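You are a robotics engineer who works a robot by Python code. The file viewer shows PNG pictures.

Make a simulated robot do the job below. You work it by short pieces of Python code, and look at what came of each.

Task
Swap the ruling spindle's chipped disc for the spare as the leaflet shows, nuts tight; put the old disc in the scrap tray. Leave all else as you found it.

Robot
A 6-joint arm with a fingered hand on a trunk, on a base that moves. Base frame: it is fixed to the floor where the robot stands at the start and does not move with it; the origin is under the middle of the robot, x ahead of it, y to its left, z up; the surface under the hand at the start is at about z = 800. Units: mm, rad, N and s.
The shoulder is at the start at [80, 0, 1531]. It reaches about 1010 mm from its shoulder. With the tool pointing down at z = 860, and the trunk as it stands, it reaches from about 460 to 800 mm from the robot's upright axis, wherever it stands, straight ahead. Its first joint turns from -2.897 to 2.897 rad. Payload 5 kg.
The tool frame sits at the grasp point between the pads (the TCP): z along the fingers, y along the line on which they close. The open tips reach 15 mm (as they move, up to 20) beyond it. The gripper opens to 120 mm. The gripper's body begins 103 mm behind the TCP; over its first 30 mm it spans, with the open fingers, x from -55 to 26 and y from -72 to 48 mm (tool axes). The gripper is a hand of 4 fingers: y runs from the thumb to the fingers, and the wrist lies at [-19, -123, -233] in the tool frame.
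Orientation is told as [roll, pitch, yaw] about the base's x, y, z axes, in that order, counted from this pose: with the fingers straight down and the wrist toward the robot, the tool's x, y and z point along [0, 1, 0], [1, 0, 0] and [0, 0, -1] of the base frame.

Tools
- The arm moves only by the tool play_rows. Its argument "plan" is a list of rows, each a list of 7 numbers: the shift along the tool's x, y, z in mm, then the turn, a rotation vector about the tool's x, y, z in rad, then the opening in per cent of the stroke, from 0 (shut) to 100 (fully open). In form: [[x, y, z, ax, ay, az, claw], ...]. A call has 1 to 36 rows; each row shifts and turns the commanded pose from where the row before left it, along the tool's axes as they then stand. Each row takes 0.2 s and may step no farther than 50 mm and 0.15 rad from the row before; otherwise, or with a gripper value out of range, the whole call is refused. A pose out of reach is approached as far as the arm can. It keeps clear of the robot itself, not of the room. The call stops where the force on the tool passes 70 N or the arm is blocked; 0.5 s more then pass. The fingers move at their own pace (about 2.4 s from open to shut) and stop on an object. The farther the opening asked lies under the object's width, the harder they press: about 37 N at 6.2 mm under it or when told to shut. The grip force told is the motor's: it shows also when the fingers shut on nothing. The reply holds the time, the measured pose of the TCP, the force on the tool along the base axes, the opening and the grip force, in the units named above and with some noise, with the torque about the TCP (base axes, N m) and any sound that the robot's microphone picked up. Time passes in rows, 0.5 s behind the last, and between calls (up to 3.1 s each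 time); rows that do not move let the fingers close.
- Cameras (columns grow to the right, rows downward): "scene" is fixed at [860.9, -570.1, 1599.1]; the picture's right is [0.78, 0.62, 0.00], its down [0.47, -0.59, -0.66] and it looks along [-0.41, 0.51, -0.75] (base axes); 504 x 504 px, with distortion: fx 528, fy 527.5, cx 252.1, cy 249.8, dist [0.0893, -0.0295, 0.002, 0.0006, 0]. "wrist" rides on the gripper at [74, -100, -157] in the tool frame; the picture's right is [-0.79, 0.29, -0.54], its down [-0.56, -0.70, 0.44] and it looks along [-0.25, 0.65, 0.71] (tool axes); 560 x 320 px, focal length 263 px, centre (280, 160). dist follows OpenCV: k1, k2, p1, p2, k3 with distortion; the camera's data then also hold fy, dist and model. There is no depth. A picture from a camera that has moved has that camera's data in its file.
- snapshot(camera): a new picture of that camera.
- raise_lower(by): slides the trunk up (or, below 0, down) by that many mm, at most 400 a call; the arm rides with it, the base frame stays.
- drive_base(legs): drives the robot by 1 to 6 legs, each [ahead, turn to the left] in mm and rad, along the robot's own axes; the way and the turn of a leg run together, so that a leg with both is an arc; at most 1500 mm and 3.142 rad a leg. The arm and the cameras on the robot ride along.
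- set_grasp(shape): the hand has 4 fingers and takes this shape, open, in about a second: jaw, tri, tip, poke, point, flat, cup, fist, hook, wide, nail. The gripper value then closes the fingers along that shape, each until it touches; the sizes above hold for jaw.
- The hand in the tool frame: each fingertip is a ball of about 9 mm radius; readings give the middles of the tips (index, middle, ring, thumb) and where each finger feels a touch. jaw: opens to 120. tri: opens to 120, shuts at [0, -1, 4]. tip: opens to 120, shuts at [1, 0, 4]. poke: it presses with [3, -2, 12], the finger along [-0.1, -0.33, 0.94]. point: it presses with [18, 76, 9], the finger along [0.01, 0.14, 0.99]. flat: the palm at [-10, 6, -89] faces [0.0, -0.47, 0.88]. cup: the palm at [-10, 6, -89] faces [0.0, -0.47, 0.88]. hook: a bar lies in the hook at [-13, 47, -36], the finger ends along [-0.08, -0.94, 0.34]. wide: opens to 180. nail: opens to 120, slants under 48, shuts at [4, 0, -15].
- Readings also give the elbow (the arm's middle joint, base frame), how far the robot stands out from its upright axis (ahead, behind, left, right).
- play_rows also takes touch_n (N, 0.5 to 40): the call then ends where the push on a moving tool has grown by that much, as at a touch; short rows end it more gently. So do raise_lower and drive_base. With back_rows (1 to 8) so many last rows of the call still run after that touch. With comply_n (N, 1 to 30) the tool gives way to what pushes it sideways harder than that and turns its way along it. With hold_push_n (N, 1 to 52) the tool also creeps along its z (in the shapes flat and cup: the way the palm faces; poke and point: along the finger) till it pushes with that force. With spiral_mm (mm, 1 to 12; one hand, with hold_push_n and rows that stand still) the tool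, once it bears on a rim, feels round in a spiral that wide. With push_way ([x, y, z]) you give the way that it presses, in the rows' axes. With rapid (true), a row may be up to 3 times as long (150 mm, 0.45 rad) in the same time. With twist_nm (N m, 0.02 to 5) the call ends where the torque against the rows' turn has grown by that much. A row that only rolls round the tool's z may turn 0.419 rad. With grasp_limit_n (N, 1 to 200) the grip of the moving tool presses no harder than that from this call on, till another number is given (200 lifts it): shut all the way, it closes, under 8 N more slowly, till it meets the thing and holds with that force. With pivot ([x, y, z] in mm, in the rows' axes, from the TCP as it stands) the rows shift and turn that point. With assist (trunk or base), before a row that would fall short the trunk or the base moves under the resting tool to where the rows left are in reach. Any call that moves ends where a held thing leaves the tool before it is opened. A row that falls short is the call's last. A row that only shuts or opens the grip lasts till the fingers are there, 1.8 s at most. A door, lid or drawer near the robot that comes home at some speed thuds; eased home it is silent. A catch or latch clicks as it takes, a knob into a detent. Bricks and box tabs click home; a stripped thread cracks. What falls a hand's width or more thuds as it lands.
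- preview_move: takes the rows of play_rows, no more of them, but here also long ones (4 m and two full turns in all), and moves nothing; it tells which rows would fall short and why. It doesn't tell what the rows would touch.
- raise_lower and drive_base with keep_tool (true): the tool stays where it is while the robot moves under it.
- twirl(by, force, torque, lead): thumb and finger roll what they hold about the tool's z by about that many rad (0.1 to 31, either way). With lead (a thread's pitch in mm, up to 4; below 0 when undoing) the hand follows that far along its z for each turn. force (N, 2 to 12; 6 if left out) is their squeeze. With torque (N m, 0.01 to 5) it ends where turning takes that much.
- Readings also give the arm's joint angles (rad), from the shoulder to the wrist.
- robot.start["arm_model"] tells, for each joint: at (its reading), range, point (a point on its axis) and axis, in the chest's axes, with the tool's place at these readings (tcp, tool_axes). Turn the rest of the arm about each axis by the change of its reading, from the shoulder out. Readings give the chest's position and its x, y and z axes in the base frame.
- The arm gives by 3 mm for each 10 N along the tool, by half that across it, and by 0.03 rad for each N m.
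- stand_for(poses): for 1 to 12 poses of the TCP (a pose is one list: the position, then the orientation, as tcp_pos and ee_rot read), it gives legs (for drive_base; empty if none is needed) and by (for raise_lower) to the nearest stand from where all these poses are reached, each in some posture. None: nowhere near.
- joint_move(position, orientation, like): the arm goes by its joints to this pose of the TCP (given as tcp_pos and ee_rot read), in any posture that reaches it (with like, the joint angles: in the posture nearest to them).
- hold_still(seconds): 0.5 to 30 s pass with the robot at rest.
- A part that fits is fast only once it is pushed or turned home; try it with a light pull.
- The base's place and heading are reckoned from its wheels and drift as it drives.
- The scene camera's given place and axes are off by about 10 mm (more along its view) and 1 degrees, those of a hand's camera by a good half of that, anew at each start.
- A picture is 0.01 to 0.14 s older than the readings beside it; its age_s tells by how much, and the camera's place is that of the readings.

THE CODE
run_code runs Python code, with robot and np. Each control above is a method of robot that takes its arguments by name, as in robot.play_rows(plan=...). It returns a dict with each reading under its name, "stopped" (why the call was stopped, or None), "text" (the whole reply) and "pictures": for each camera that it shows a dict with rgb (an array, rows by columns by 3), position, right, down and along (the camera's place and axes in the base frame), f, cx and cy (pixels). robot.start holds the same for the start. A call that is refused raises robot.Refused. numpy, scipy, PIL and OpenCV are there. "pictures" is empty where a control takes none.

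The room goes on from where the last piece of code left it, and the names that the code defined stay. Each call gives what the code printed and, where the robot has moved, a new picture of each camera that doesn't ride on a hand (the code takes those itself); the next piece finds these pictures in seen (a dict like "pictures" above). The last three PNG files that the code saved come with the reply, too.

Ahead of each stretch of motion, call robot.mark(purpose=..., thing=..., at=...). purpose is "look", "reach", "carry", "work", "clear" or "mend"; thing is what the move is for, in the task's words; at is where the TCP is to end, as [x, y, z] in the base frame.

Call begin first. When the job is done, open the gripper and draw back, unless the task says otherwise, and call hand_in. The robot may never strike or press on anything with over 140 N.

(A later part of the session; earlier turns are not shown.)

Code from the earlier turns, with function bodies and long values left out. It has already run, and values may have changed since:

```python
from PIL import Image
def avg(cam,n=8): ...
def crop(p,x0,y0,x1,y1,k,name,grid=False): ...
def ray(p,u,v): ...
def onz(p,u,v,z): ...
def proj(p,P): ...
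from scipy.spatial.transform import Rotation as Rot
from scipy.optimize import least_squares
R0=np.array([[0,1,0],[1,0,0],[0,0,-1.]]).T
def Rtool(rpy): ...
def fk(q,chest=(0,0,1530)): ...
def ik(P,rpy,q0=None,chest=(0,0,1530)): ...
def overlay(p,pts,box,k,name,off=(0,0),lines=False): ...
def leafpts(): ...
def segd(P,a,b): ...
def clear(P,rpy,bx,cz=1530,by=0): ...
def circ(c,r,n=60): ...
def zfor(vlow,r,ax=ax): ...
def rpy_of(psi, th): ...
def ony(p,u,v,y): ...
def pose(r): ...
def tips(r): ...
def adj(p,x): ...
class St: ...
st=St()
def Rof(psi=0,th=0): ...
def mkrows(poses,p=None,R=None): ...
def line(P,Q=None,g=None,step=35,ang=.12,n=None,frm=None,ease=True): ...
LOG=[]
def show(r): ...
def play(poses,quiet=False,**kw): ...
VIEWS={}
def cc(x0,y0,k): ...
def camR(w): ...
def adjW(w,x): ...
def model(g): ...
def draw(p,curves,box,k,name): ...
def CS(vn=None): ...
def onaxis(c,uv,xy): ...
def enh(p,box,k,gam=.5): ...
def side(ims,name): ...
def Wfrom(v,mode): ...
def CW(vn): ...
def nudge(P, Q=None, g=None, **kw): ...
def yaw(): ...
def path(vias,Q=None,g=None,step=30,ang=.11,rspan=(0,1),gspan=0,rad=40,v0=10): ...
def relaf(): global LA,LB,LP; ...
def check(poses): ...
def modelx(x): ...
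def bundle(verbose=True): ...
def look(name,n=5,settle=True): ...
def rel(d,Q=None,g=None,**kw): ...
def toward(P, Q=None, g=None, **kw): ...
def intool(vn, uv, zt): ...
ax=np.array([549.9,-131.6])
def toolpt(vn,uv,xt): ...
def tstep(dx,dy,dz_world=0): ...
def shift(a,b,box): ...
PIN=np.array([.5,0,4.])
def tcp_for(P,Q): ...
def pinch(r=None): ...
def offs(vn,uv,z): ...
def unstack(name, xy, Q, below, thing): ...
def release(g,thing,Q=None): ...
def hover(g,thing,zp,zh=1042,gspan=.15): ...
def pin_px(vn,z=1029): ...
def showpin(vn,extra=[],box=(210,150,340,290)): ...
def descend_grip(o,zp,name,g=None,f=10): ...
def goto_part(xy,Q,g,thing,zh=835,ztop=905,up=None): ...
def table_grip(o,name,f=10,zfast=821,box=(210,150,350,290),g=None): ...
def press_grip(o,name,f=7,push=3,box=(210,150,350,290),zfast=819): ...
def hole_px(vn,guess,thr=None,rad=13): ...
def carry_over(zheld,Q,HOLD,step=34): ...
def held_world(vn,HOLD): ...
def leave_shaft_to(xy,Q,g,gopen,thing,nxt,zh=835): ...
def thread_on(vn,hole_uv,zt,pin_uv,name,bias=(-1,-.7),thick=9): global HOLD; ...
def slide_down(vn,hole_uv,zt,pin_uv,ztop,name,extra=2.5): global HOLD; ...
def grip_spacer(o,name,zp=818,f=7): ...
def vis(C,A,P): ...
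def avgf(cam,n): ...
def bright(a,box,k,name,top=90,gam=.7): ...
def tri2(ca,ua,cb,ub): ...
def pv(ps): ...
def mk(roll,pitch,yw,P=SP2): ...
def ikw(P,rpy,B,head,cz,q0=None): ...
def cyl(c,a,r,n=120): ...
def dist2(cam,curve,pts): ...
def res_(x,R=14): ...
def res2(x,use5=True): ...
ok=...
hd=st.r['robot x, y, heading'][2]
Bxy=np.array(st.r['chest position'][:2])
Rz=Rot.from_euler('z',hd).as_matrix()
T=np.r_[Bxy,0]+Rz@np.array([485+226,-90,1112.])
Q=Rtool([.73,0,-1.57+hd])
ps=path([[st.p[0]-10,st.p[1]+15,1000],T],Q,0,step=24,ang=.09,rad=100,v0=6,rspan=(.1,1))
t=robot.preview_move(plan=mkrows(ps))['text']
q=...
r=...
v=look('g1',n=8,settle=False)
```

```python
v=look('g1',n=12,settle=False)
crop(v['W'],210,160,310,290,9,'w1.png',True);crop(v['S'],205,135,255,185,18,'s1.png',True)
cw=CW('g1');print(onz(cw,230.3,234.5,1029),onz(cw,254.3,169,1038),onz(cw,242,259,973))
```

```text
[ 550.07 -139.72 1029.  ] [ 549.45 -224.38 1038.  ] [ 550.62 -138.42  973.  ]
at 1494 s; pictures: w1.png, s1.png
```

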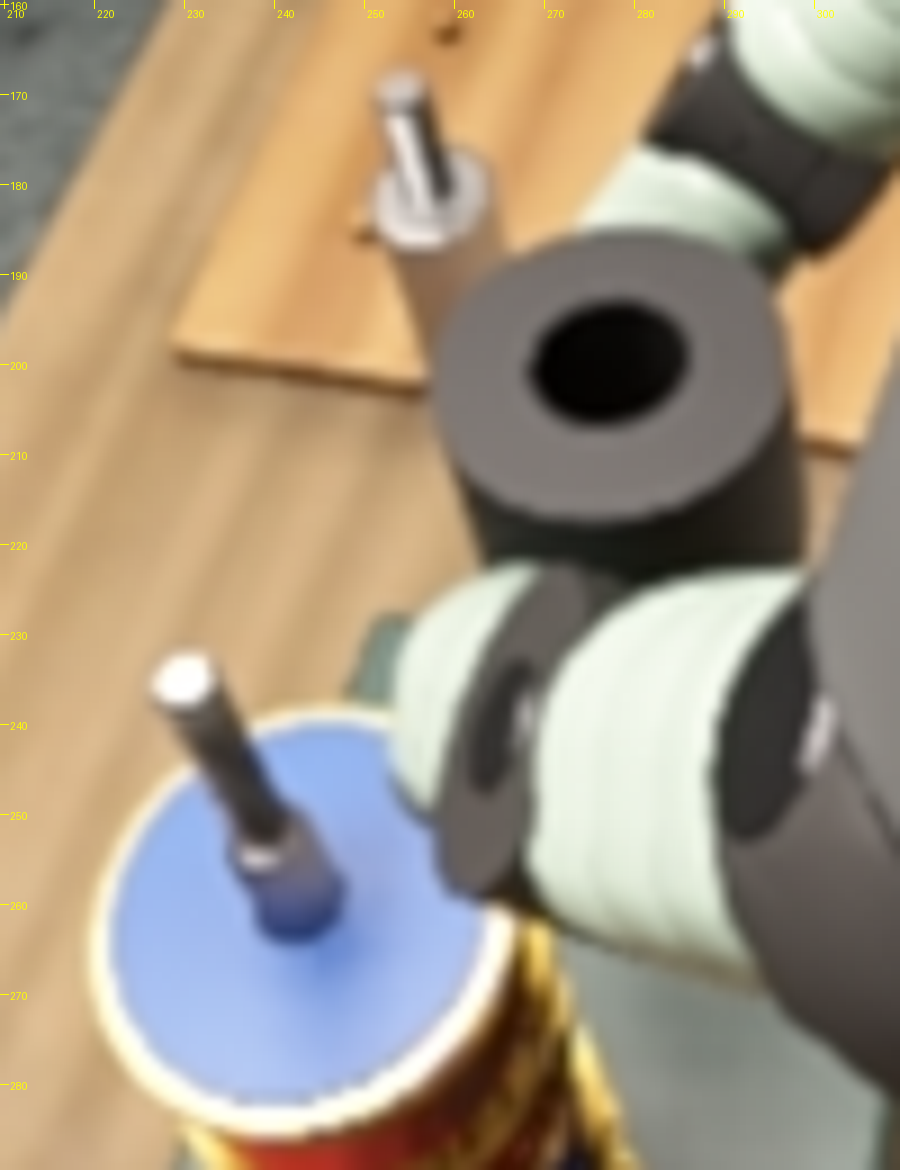

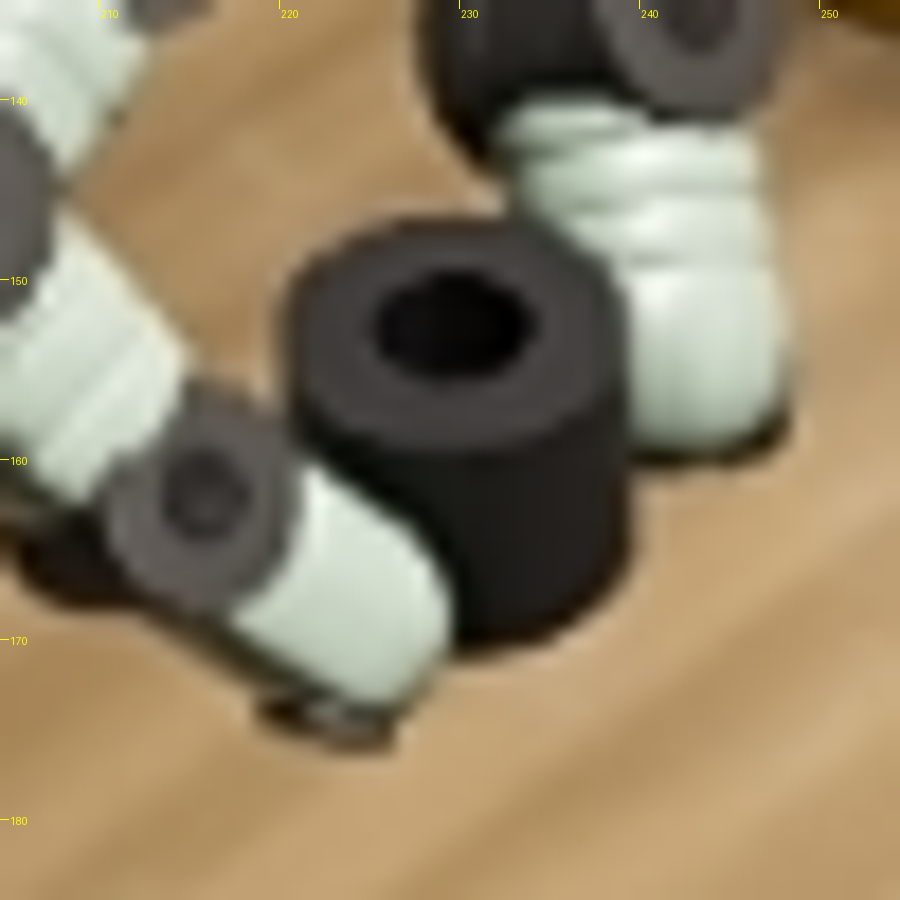

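```python
k9=cc(210,160,9);k18=cc(205,135,18);cw=CW('g1');cs=CS('g1');p_,R_=pose(VIEWS['g1']['r'])
rimW=[k9(*p) for p in [(433,385),(630,227),(520,255),(720,245),(787,345),(600,520),(500,500),(700,495),(760,435)]]
boreW=[k9(*p) for p in [(528,372),(690,353),(620,299),(598,427)]]
sideW=[k9(*p) for p in [(455,465),(480,555),(797,430),(806,530)]]
rimS=[k18(*p) for p in [(283,330),(630,320),(455,215),(455,448)]];boreS=[k18(*p) for p in [(373,327),(536,323),(455,270),(455,381)]];botS=[k18(*p) for p in [(470,658),(560,635),(632,550)]]
def sidedist(cam,c,a,R,pts):
    o=np.array(cam['position']);out=[]
    for p in pts:
        d=onz(cam,*p,0)-o;n=np.cross(d,a);n/=np.linalg.norm(n);out.append((abs((c-o)@n)-R)*1.3)
    return out
def res3(x):
    c=x[:3];a=np.array([x[3],x[4],1.]);a/=np.linalg.norm(a);R=x[5];L=x[6];t=c+a*L/2;dS=np.array([x[7],x[8],0])
    o=[dist2(cw,cyl(t,a,R),rimW),dist2(cw,cyl(t,a,6),boreW),sidedist(cw,c,a,R,sideW),[((R_.T@(c-p_))[1]+2.2)*1.0,(L-22)*.5]]
    o+=[dist2(cs,cyl(t+dS,a,R),rimS),dist2(cs,cyl(t+dS,a,6),boreS),dist2(cs,cyl(t-a*L+dS,a,R),botS),[(x[7]-0)*.1,(x[8]-7)*.1]]
    return np.concatenate(o)
s=least_squares(res3,[*pinch(VIEWS['g1']['r']),0,0,13.7,22,0,7]);x=s.x;print(x,np.abs(s.fun).max(),x[3:5]*1000)
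a=np.array([x[3],x[4],1.]);a/=np.linalg.norm(a);CT=R_.T@(x[:3]-p_);AT=R_.T@a;print('centre',CT,'axis',AT)
pinW=onz(cw,*k9(184,679),1029);print('pin',pinW,onz(cw,*k9(400,90),1038),onz(cw,*k9(297,897),973))
t=x[:3]+a*x[6]/2
draw(cw,[cyl(t,a,x[5],50),cyl(t,a,6,30),cyl(t-a*x[6],a,x[5],50)],(240,175,310,245),12,'w1.png')
print('pin in scene',proj(cs,[*ax,1029]))
```

```text
[ 481.17 -124.24 1114.33   -0.01   -0.01   13.41   21.76    3.12    3.24] 0.5291125474442752 [-11.48  -9.81]
centre [ 1.98 -2.06 -2.42] axis [ 0.66  0.01 -0.75]
pin [ 550.25 -139.17 1029.  ] [ 549.63 -223.52 1038.  ] [ 549.95 -138.34  973.  ]
pin in scene [261.35 225.92]
at 1494 s; pictures: w1.png
```

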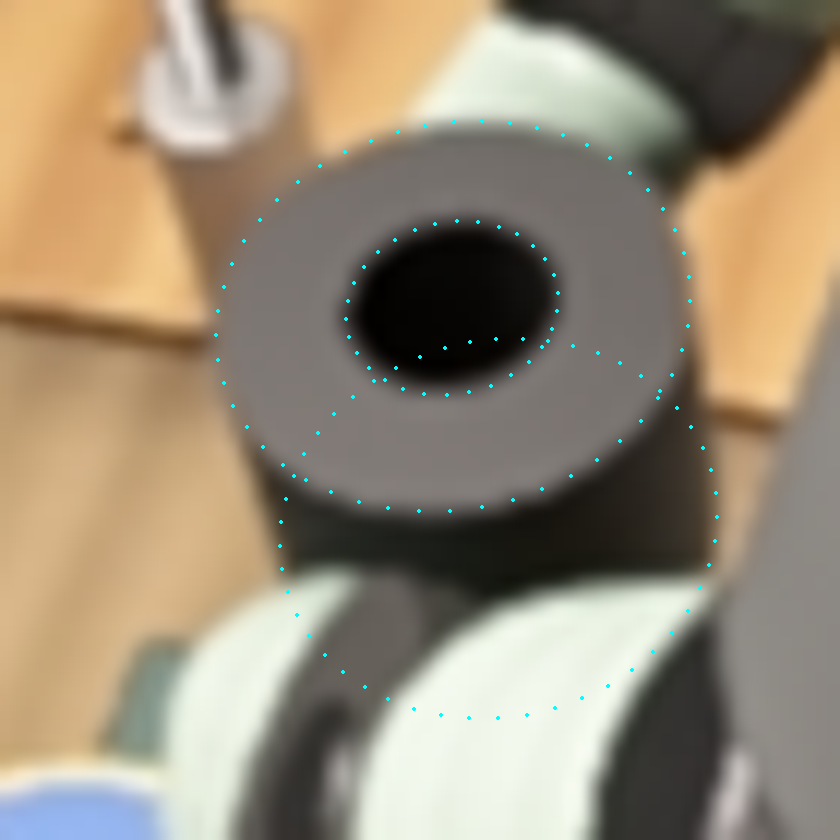

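```python
CT=np.array([1.2,-1,-.9]);ax2=np.array([550.2,-139.0])
cen=lambda r:pose(r)[0]+pose(r)[1]@CT
d=np.r_[ax2,1048.]-cen(VIEWS['g1']['r']);print(d)
CH=np.array(st.r['chest position']);p0=st.p.copy()
ps=path([p0+[d[0],d[1],-25],p0+d],None,0,step=18,rad=30,v0=5)
robot.mark(purpose='carry',thing='black spacer',at=[550.,-139.,985.])
if check(ps):
    play(ps);v=look('g2',n=16);print(cen(st.r))
    crop(v['S'],235,185,290,250,16,'s1.png',True);crop(v['W'],210,160,330,290,7,'w1.png',True)
```

```text
[ 68.66 -13.68 -64.67]
8 rows; leaflet clearance 123 ik 0.0 every row is in reach
stop: None | tcp [549.8, -139.8, 1045.7] [0.732, 0.002, -1.623] F [0.1, -0.6, 0.4] T [0.01, 0.0, -0.05] w 22.5 gf 7.7 tips [1.6, 18.2, 4.7] [-0.2, -22.6, 2.2] chest [-223.6, 3.8, 1552.6]
   > touch: [[0.1, 12.2, 3.0], -, -, [-1.3, -13.9, 1.5]]
   > joints allow a turn about the tool's z of: [1.571, -1.047]
   meas-cmd [-0.06  0.18 -0.83] [0. 0. 0.]
[ 548.94 -139.32 1047.97]
at 1497 s; pictures: scene, s1.png, w1.png
```

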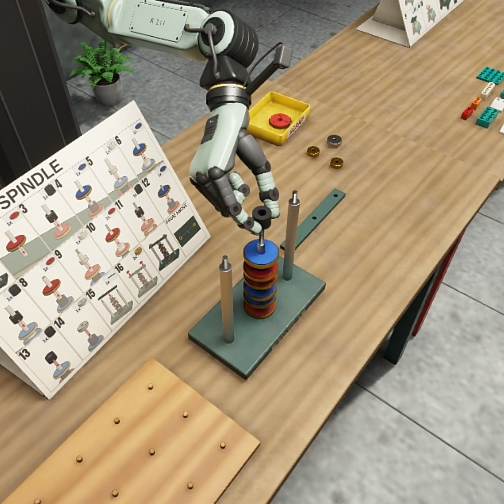

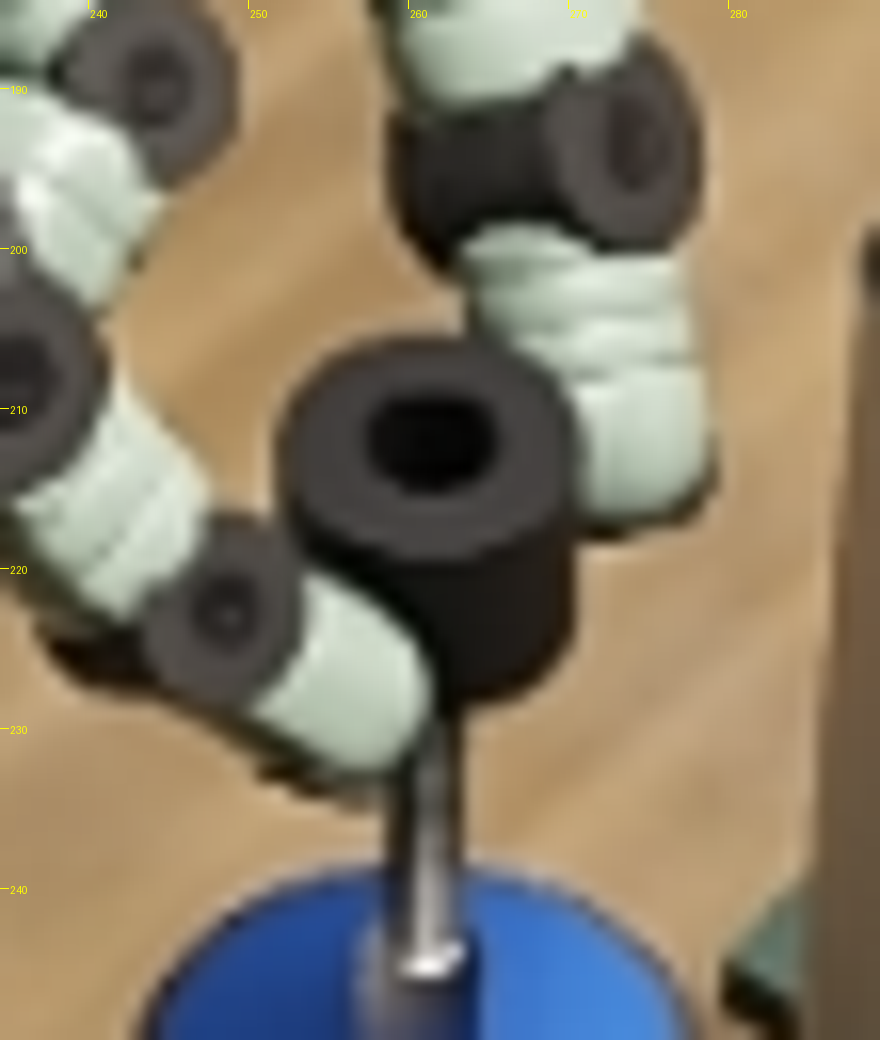

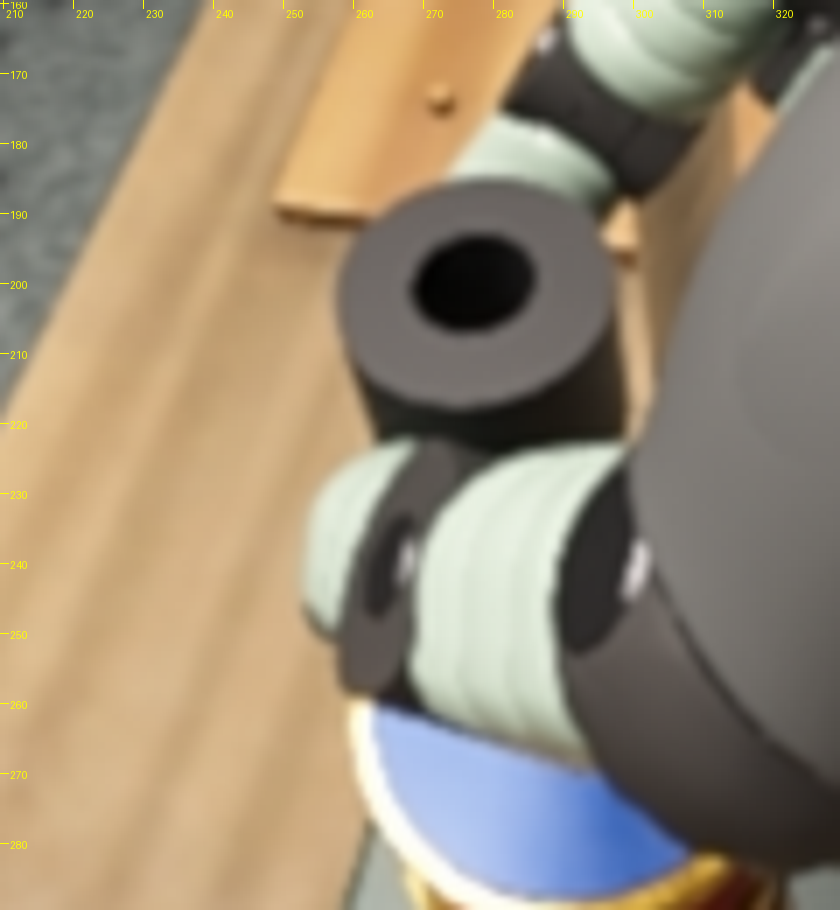

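```python
cs=CS('g2');k16=cc(235,185,16)
g=VIEWS['g1']['S'];crop(g,250,218,272,248,36,'s1.png',True)
hs=k16(431,441)
pinS=onz(CS('g1'),260.95,225.95,1029)
for z in (1057,1059,1061): print(z,onz(cs,*hs,z)-pinS)
print(pinS)
```

```text
1057 [-0.37  0.71 28.  ]
1059 [ 0.81 -0.92 30.  ]
1061 [ 1.99 -2.54 32.  ]
[ 549.47 -131.99 1029.  ]
at 1497 s; pictures: s1.png
```

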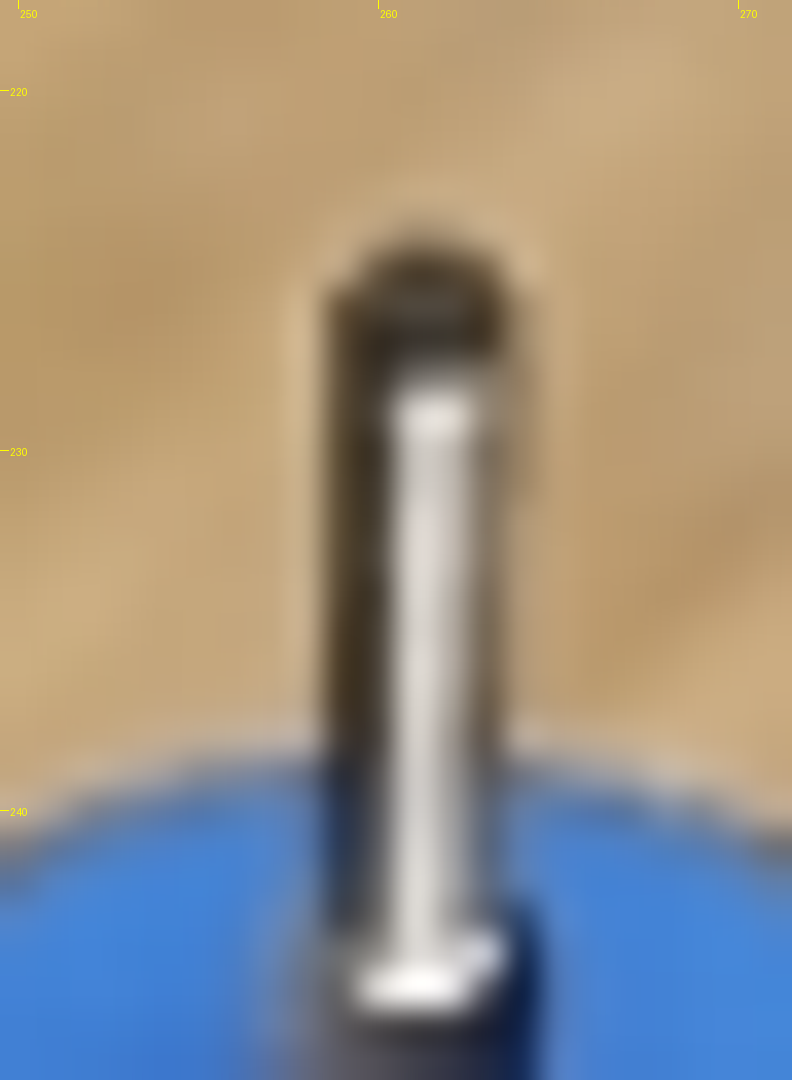

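```python
p0=st.p+[0,.5,0]
ps=line(p0+[0,0,-14],step=2);ps+=line(p0+[0,0,-39],frm=ps[-1],step=4)
r=play(ps,touch_n=1.5);print(cen(r))
v=look('g3',n=10,settle=False);crop(v['S'],235,205,290,270,14,'s1.png',True);crop(v['W'],240,165,320,245,11,'w1.png',True)
```

```text
stop: None | tcp [550.3, -138.9, 1006.1] [0.728, 0.0, -1.621] F [-0.1, 1.0, -0.2] T [0.02, -0.02, -0.01] w 22.0 gf 8.5 tips [1.5, 18.0, 5.1] [0.2, -23.0, 3.8] chest [-223.6, 3.9, 1552.6]
   > touch: [[-0.1, 12.1, 3.3], -, -, [-1.8, -15.2, 1.2]]
   > joints allow a turn about the tool's z of: [1.571, -1.047]
   meas-cmd [ 0.44  0.58 -1.43] [-1.79  4.1   2.  ]
[ 550.65 -137.92 1007.57]
at 1501 s; pictures: scene, s1.png, w1.png
```

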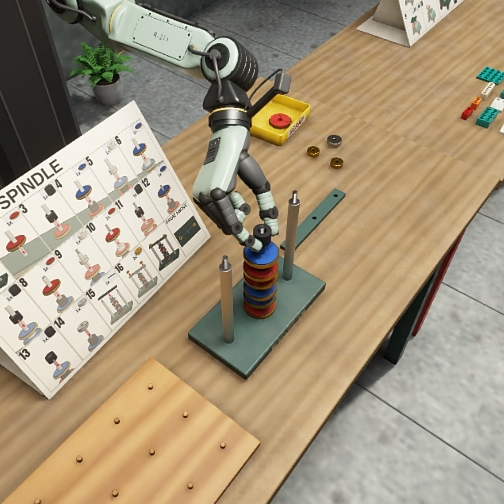

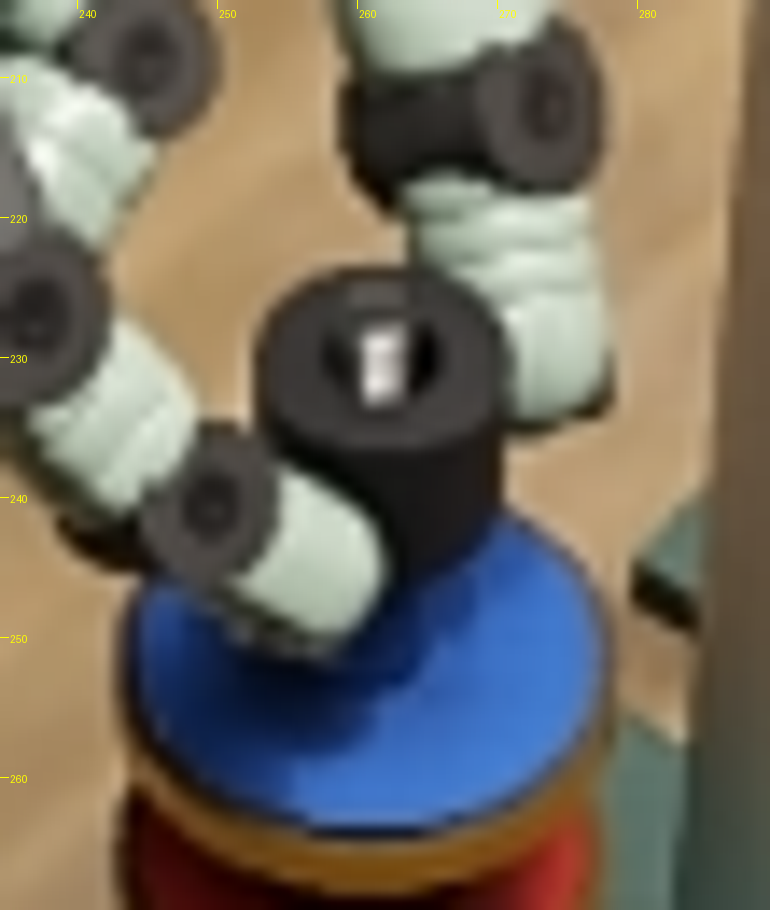

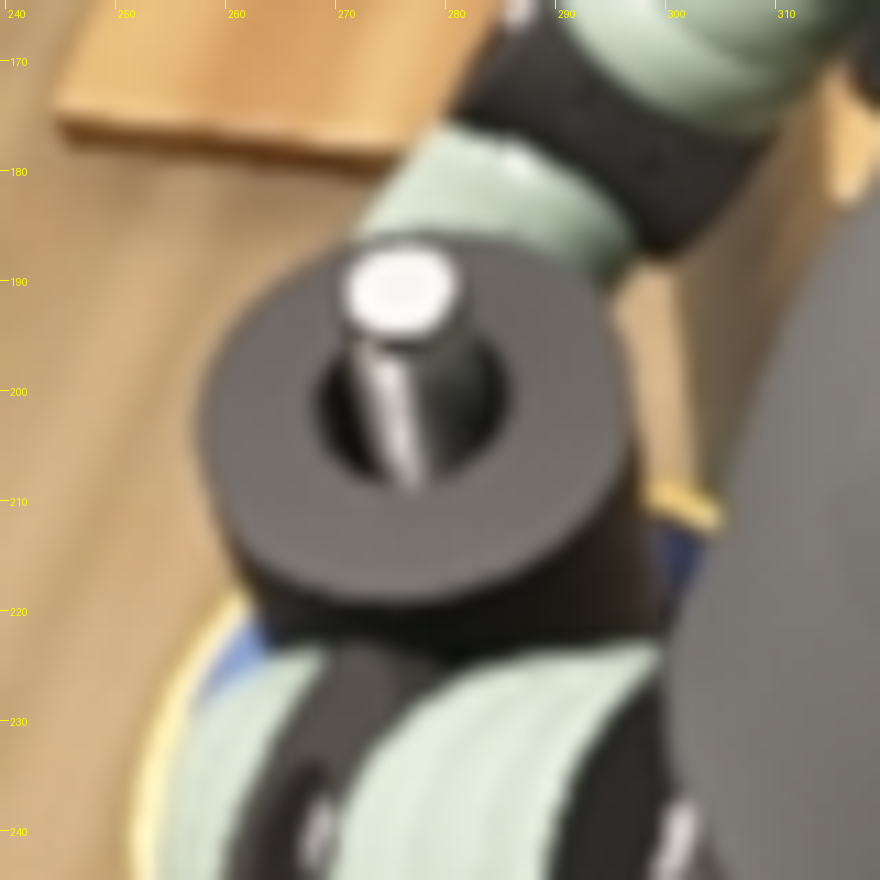

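```python
k11=cc(240,165,11);cw=CW('g3');zt_=cen(VIEWS['g3']['r'])[2]+11
o=onz(cw,*k11(400,291),1029)-onz(cw,*k11(412,405),zt_);print(o)
o2=onz(CS('g3'),261.4,226.0,1029)-onz(CS('g3'),*cc(235,205,14)(381,352),zt_);print(o2)
dd=np.clip((o[:2]+o2[:2])/2+[0,.3],-1.2,1.2);print(dd)
p0=st.p+[*dd,0]
ps=line(p0+[0,0,-2],step=2);ps+=line(p0+[0,0,-22],frm=ps[-1],step=2)
r=play(ps,touch_n=2.5);print(cen(r),r['fingertips'])
v=look('g4',n=10,settle=False);crop(v['S'],235,205,290,270,14,'s1.png',True);crop(v['W'],230,155,330,255,9,'w1.png',True)
```

```text
[-0.52 -0.84 10.43]
[ 0.94 -2.37 10.43]
[ 0.21 -1.2 ]
stop: None | tcp [549.7, -139.7, 985.5] [0.732, 0.001, -1.625] F [1.6, -0.2, 0.4] T [-0.03, -0.01, 0.0] w 20.7 gf 7.4 tips [2.1, 14.5, 4.0] [2.0, -19.0, 3.5] chest [-223.4, 3.8, 1552.6]
   > touch: [[1.5, 10.4, 3.3], -, -, [0.7, -15.5, 1.8]]
   > joints allow a turn about the tool's z of: [1.571, -1.047]
   meas-cmd [-0.37  0.98 -0.03] [-1.    0.05 -2.  ]
[ 550.04 -138.72  986.97] [[2.1, 14.5, 4.0], [-11.1, -2.9, -69.2], [-32.5, -5.3, -78.2], [2.0, -19.0, 3.5]]
at 1504 s; pictures: scene, s1.png, w1.png
```

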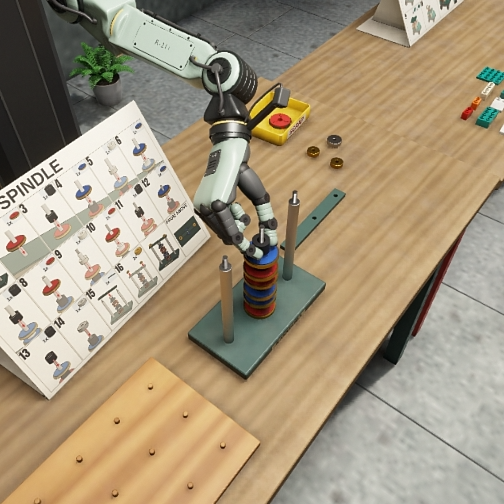

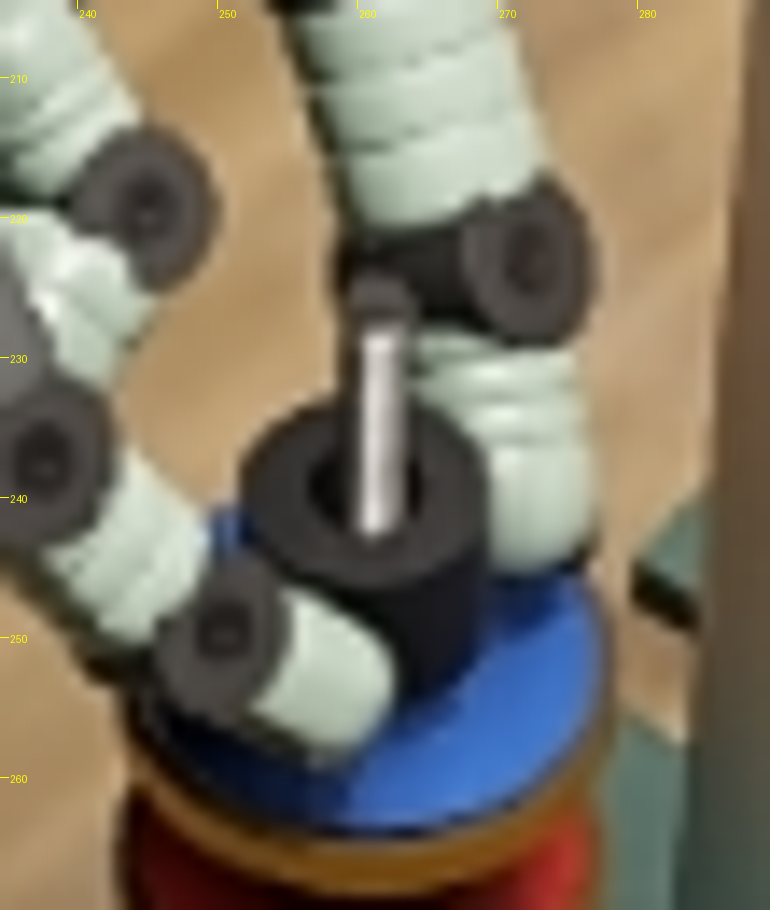

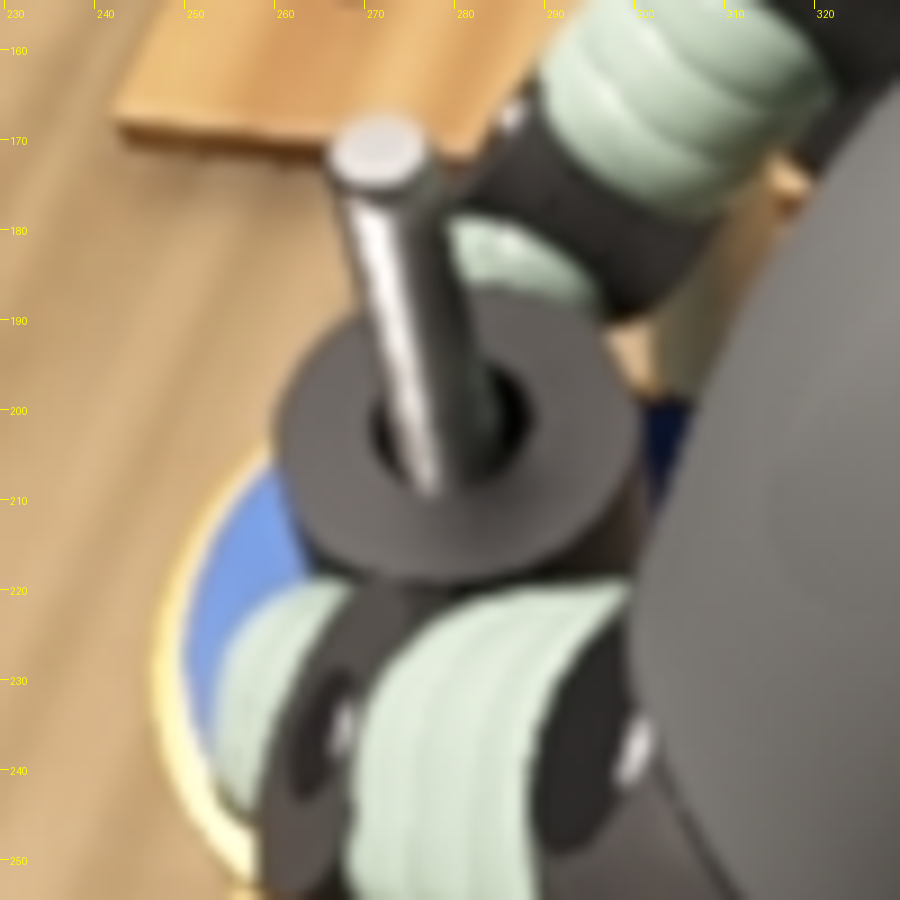

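```python
for r in LOG:
    if 27<r['gripper_width']<36 and r['gripper_force']>3: print(round(r['t']),r['shape'],r['gripper_width'],r['gripper_force'],r['tcp_pos'],r['ee_rot'],r['contact_force'])
def newf(P,a=-.0085):
    P=np.array(P,float);c=np.array([-226,0.]);Rr=np.array([[np.cos(a),-np.sin(a)],[np.sin(a),np.cos(a)]]);P[:2]=c+Rr@(P[:2]-c);return P
print(newf([394,369]),newf([440,302]),newf([376,305]),newf([500,125]),newf(ax))
release(32,'black spacer')
v=look('g5',n=8,settle=False);crop(v['S'],235,205,290,270,14,'s1.png',True);crop(v['W'],230,155,330,255,9,'w1.png',True)
QN=Rof(.45,0);NS=newf([394,369]);T=tcp_for([*NS,836],QN)
ps=path([st.p+[-25,0,45],[505,-130,1085],[450,20,1090],[T[0],T[1],950],T],QN,40,step=38,ang=.13,rspan=(.15,.85),rad=[20,40,120,60],gspan=.25,v0=8)
print(check(ps))
```

```text
670 tip 31.5 5.0 [550.0, -133.9, 1007.6] [-0.002, -0.001, -0.193] [1.4, 0.3, -0.1]
671 tip 29.3 9.2 [551.5, -132.3, 1007.7] [-0.002, -0.003, -0.193] [1.0, -1.3, 0.8]
1040 tip 32.4 9.9 [550.4, -134.7, 1009.9] [-0.002, -0.003, 0.2] [-0.2, -0.6, -0.7]
1042 tip 32.4 10.2 [550.3, -134.6, 1010.1] [-0.002, -0.003, 0.2] [-0.8, -1.1, -0.6]
1043 tip 32.4 10.2 [550.7, -134.0, 1009.6] [-0.004, -0.003, 0.2] [0.7, -3.6, -0.2]
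1123 tip 31.7 9.9 [548.4, -133.2, 1046.0] [-0.009, -0.005, 0.481] [1.4, 0.2, -0.5]
1127 tip 31.8 9.7 [392.7, 369.6, 830.4] [0.006, 0.002, 0.451] [0.1, 0.6, -0.6]
1130 tip 31.7 10.1 [393.7, 368.4, 815.1] [0.006, 0.002, 0.451] [0.4, -0.3, 0.3]
1219 tip 32.6 6.5 [547.1, -133.1, 931.0] [0.44, -0.002, -1.566] [0.1, -0.3, 1.4]
[397.11 363.72] [442.54 296.33] [378.57 299.87] [501.04 118.82] [ 548.75 -138.19]
26 rows; leaflet clearance 101 ik 0.0 every row is in reach
True
at 1506 s; pictures: scene, s1.png, w1.png
```

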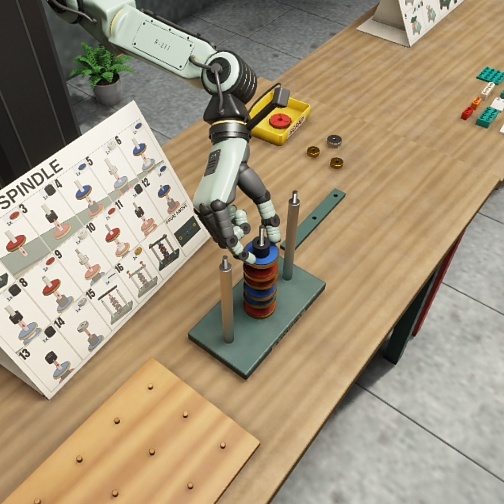

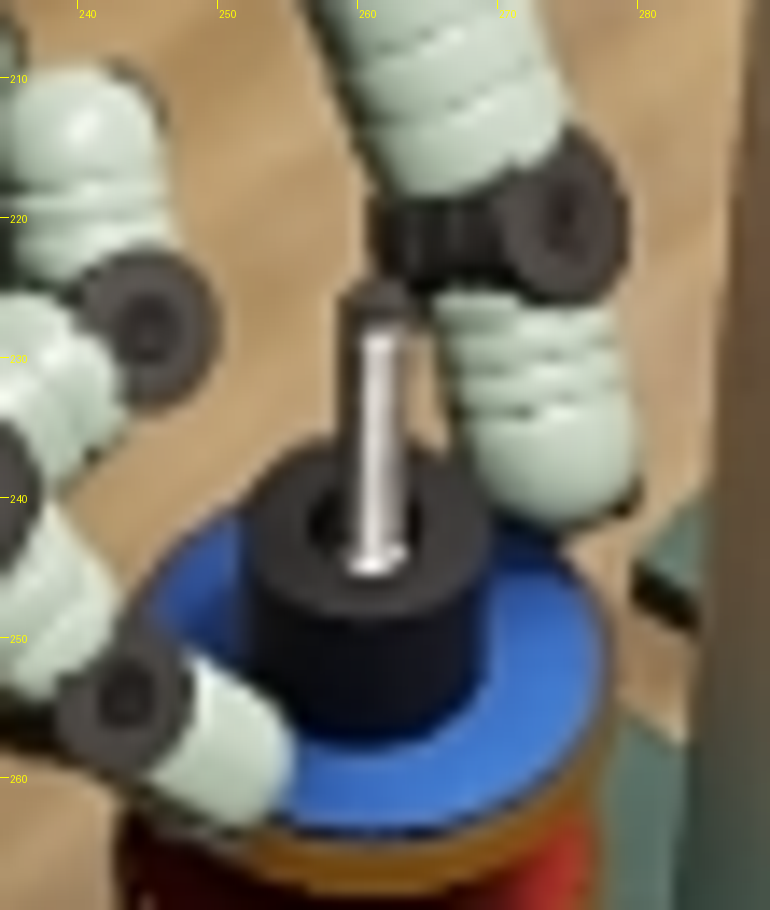

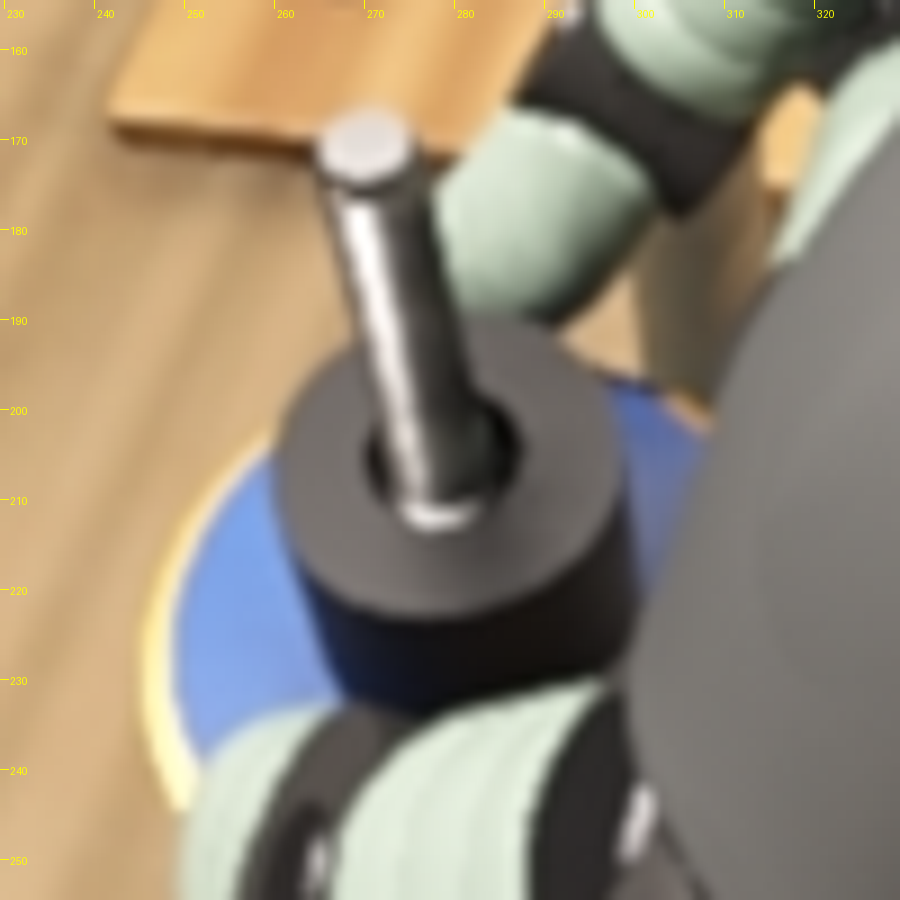

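```python
robot.mark(purpose='reach',thing='spindle nut',at=[*map(float,NS),815.])
play(ps)
v=look('n1',n=8);crop(v['W'],190,140,350,300,6,'w1.png',True);print(pinch(),proj(CW('n1'),[*NS,813]))
crop(v['S'],220,200,320,340,6,'s1.png')
```

```text
stop: None | tcp [399.4, 363.9, 839.9] [-0.004, 0.003, 0.449] F [0.4, -0.6, 0.5] T [0.02, 0.01, 0.01] w 47.3 gf 0.1 tips [0.3, 32.9, 4.9] [0.1, -34.6, 4.4] chest [-223.5, 4.0, 1552.6]
   > joints allow a turn about the tool's z of: [0.698, -0.698]
   meas-cmd [ 2.07  0.63 -0.1 ] [-4.91  0.96 -0.99]
[398.68 364.13 835.8 ] [260.64 220.72]
at 1512 s; pictures: scene, w1.png, s1.png
```

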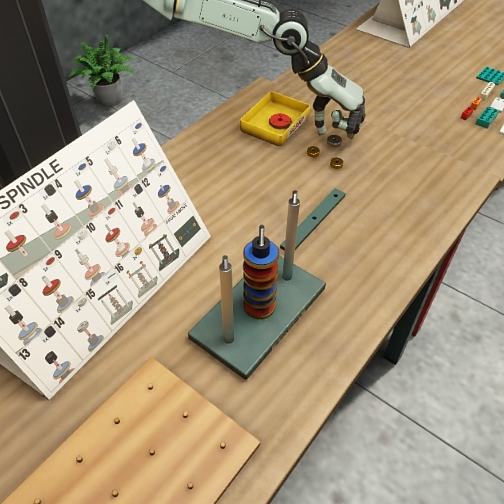

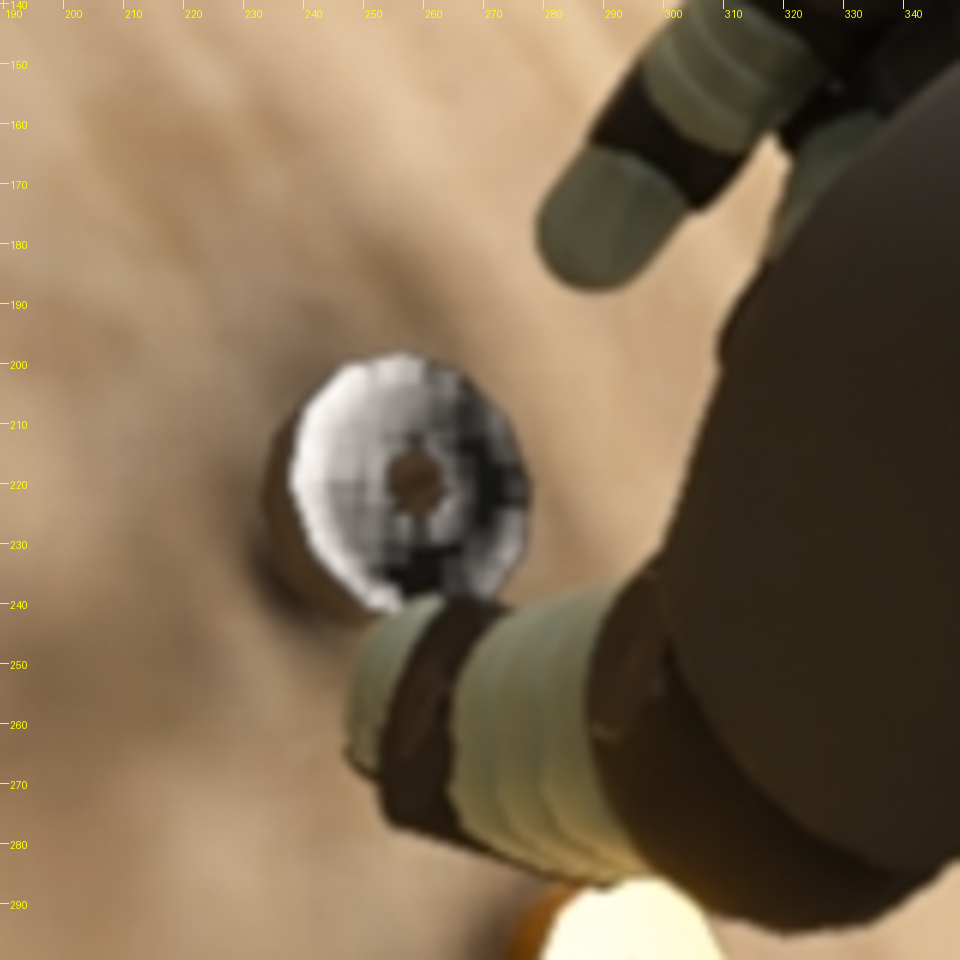

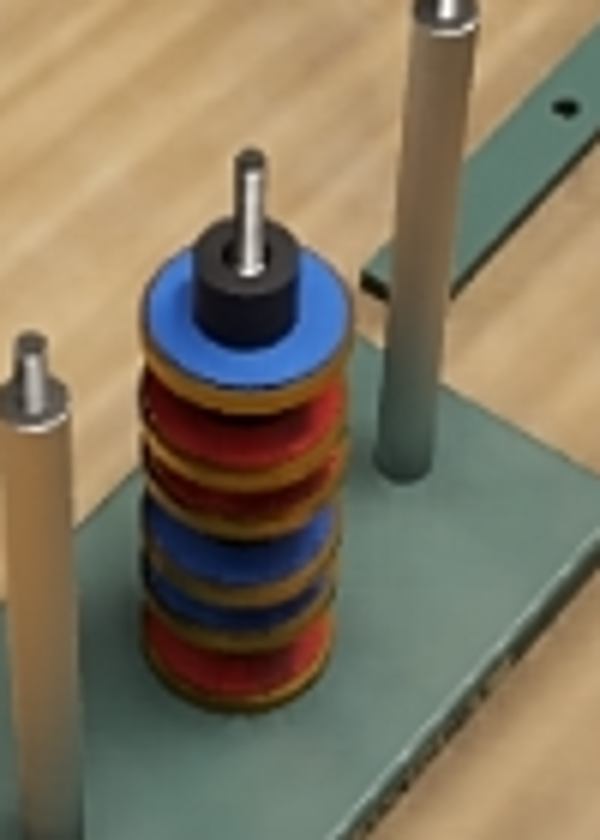

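```python
print([(k,round(vv['r']['t'])) for k,vv in VIEWS.items() if 600<vv['r']['t']<1150])
cw=CW('n1');uv=cc(190,140,6)(412,484)
def gon(c,R,ph,n=12,m=4):
    t=ph+np.arange(n+1)*2*np.pi/n;V=np.c_[R*np.cos(t),R*np.sin(t),0*t]
    return c+np.concatenate([np.linspace(V[i],V[i+1],m,endpoint=False) for i in range(n)])
h=onz(cw,*uv,812.5);print(h-pinch())
draw(cw,[gon(h,18,.445+np.pi/12),gon(h-[0,0,10.5],18,.445+np.pi/12),circ(h,4.5,24)],(225,190,285,255),14,'w1.png')
```

```text
[('a6', 629), ('p5', 636), ('p6', 638), ('b1', 646), ('b2', 648), ('b3', 651), ('p7', 658), ('p8', 660), ('c1', 666), ('c2', 670), ('c3', 737), ('c4', 880), ('c5', 1036), ('c6', 1038), ('c7', 1042), ('c8', 1096), ('c9', 1098), ('c10', 1120), ('p9', 1130), ('p10', 1131), ('d1', 1137), ('d2', 1140), ('p11', 1150)]
[ -2.84   1.13 -23.3 ]
at 1512 s; pictures: w1.png
```

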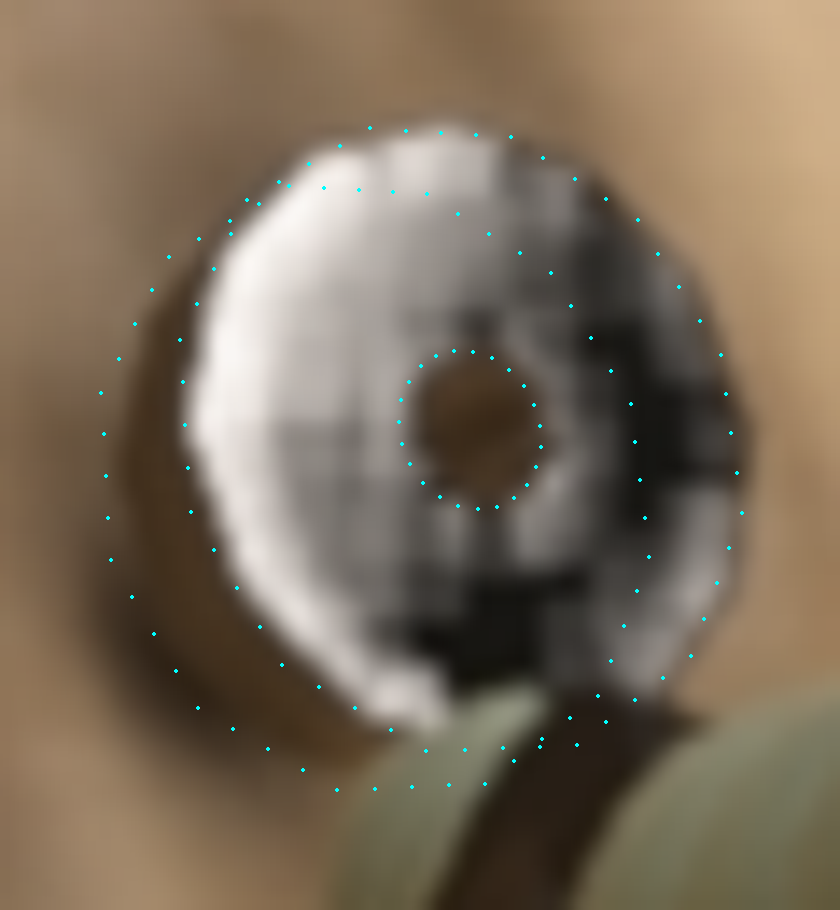

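```python
k14=cc(225,190,14)
C=np.array([onz(cw,*k14(*p),811.5) for p in [(450,125),(590,165),(690,260),(755,425),(740,590),(185,430),(215,260),(315,150),(240,575)]])
h=onz(cw,*k14(478,432),811.5);ang=np.arctan2(*(C-h)[:,[1,0]].T);print(np.linalg.norm(C-h,axis=1),ang%(np.pi/6),np.angle(np.exp(12j*ang).mean())/12,h-pinch())
ims=[Image.fromarray(VIEWS[k]['S']['rgb']).crop((235,215,290,325)).resize((440,880),Image.BICUBIC) for k in ('p10','n1')]
ims+=[Image.fromarray(VIEWS['c10']['S']['rgb']).crop((235,195,290,305)).resize((440,880),Image.BICUBIC)]
W_=Image.new('RGB',(1320,880));[W_.paste(im,(440*i,0)) for i,im in enumerate(ims)];W_.save('s1.png')
for k in ('c2','c7','c10'): print(k,VIEWS[k]['r']['tcp_pos'],VIEWS[k]['r']['ee_rot'],VIEWS[k]['r']['gripper_width'])
```

```text
[18.16 18.78 18.95 18.79 18.54 17.98 18.12 18.35 17.25] [0.43 0.44 0.52 0.48 0.46 0.45 0.42 0.42 0.4 ] -0.0768536216626715 [ -1.95   0.68 -24.3 ]
c2 [549.8, -133.9, 1007.6] [-0.002, -0.001, -0.193] 31.3
c7 [550.2, -134.6, 1010.2] [-0.002, -0.003, 0.2] 32.4
c10 [549.0, -132.9, 1015.6] [-0.009, -0.005, 0.481] 33.7
at 1512 s; pictures: s1.png
```

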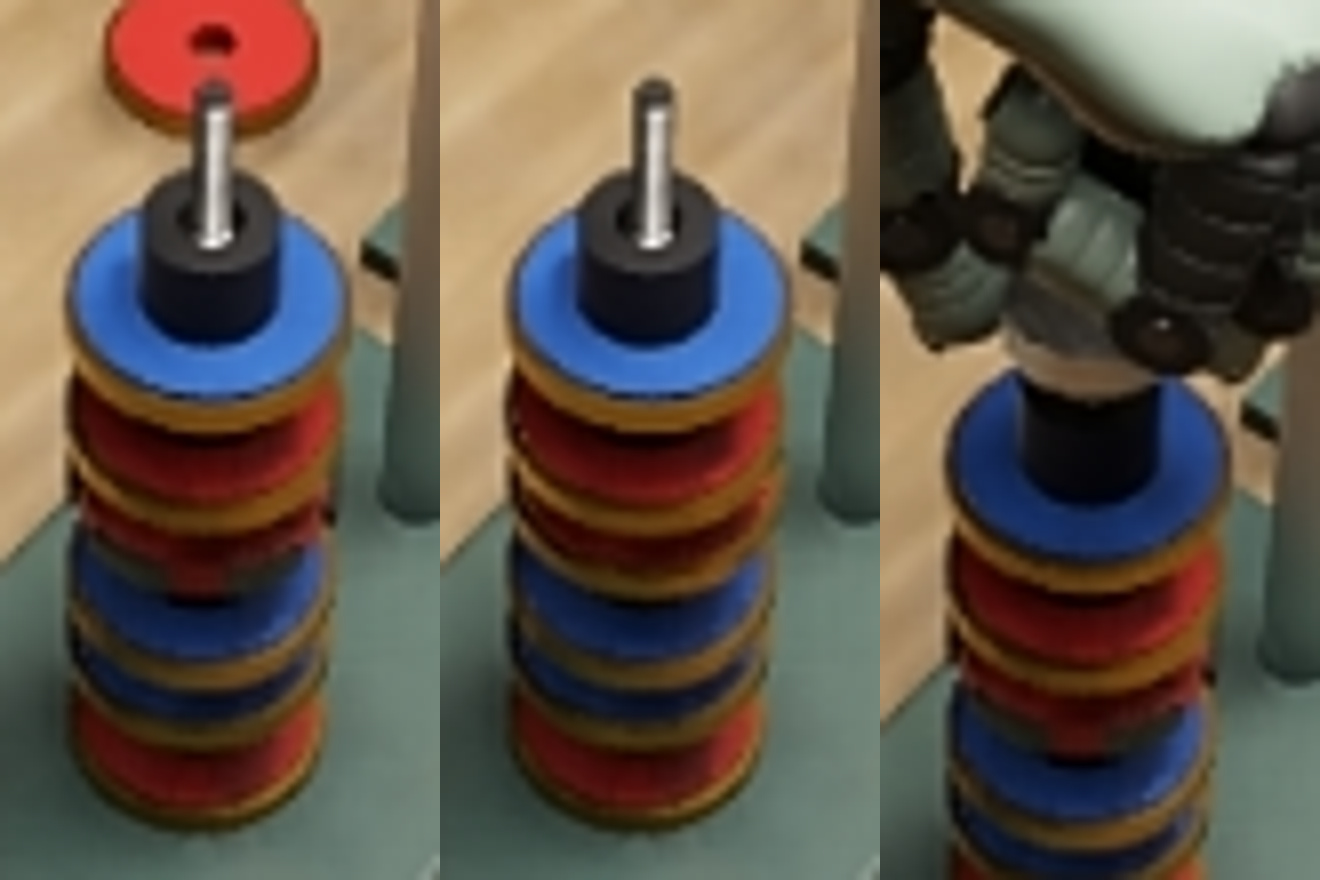

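```python
NSw=h.copy();off=h-pinch(VIEWS['n1']['r'])
r=robot.set_grasp(shape='nail');st.r=r;st.g=100;print(r['fingertips'],r['gripper_width'])
Pn=st.p+st.R@PIN+[off[0],off[1],0];Q=Rof(.183,0)
T=tcp_for([Pn[0],Pn[1],Pn[2]+off[2]+5],Q)
ps=line(st.p+[0,0,-2],Rof(.3,0),39,n=1)+line(T+[0,0,14],Q,39,n=6,frm=(st.p+[0,0,-2],Rof(.3,0),39))
play(ps,quiet=True);play(line(T,n=4),touch_n=2)
v=look('n2',n=8,settle=False);crop(v['W'],220,150,340,280,8,'w1.png',True);print(pinch(),st.r['fingertips'])
```

```text
[[0.3, 68.4, 3.0], [-11.3, -4.4, -54.2], [-32.7, -8.5, -66.8], [-0.8, -69.4, 2.1]] 114.1
stop: None | tcp [395.7, 364.1, 818.7] [-0.003, 0.0, 0.184] F [0.6, 0.4, 0.2] T [0.01, -0.04, 0.0] w 48.2 gf 0.1 tips [2.3, 33.3, -14.3] [2.1, -33.7, -16.3] chest [-223.7, 4.0, 1552.6]
   > joints allow a turn about the tool's z of: [0.349, -0.873]
   meas-cmd [ 0.44  0.19 -2.  ] [-2.95 -0.55  1.  ]
[395.61 364.58 814.7 ] [[2.3, 33.3, -14.3], [-11.2, -4.2, -56.3], [-33.0, -8.1, -65.5], [2.1, -33.7, -16.3]]
at 1516 s; pictures: scene, w1.png
```

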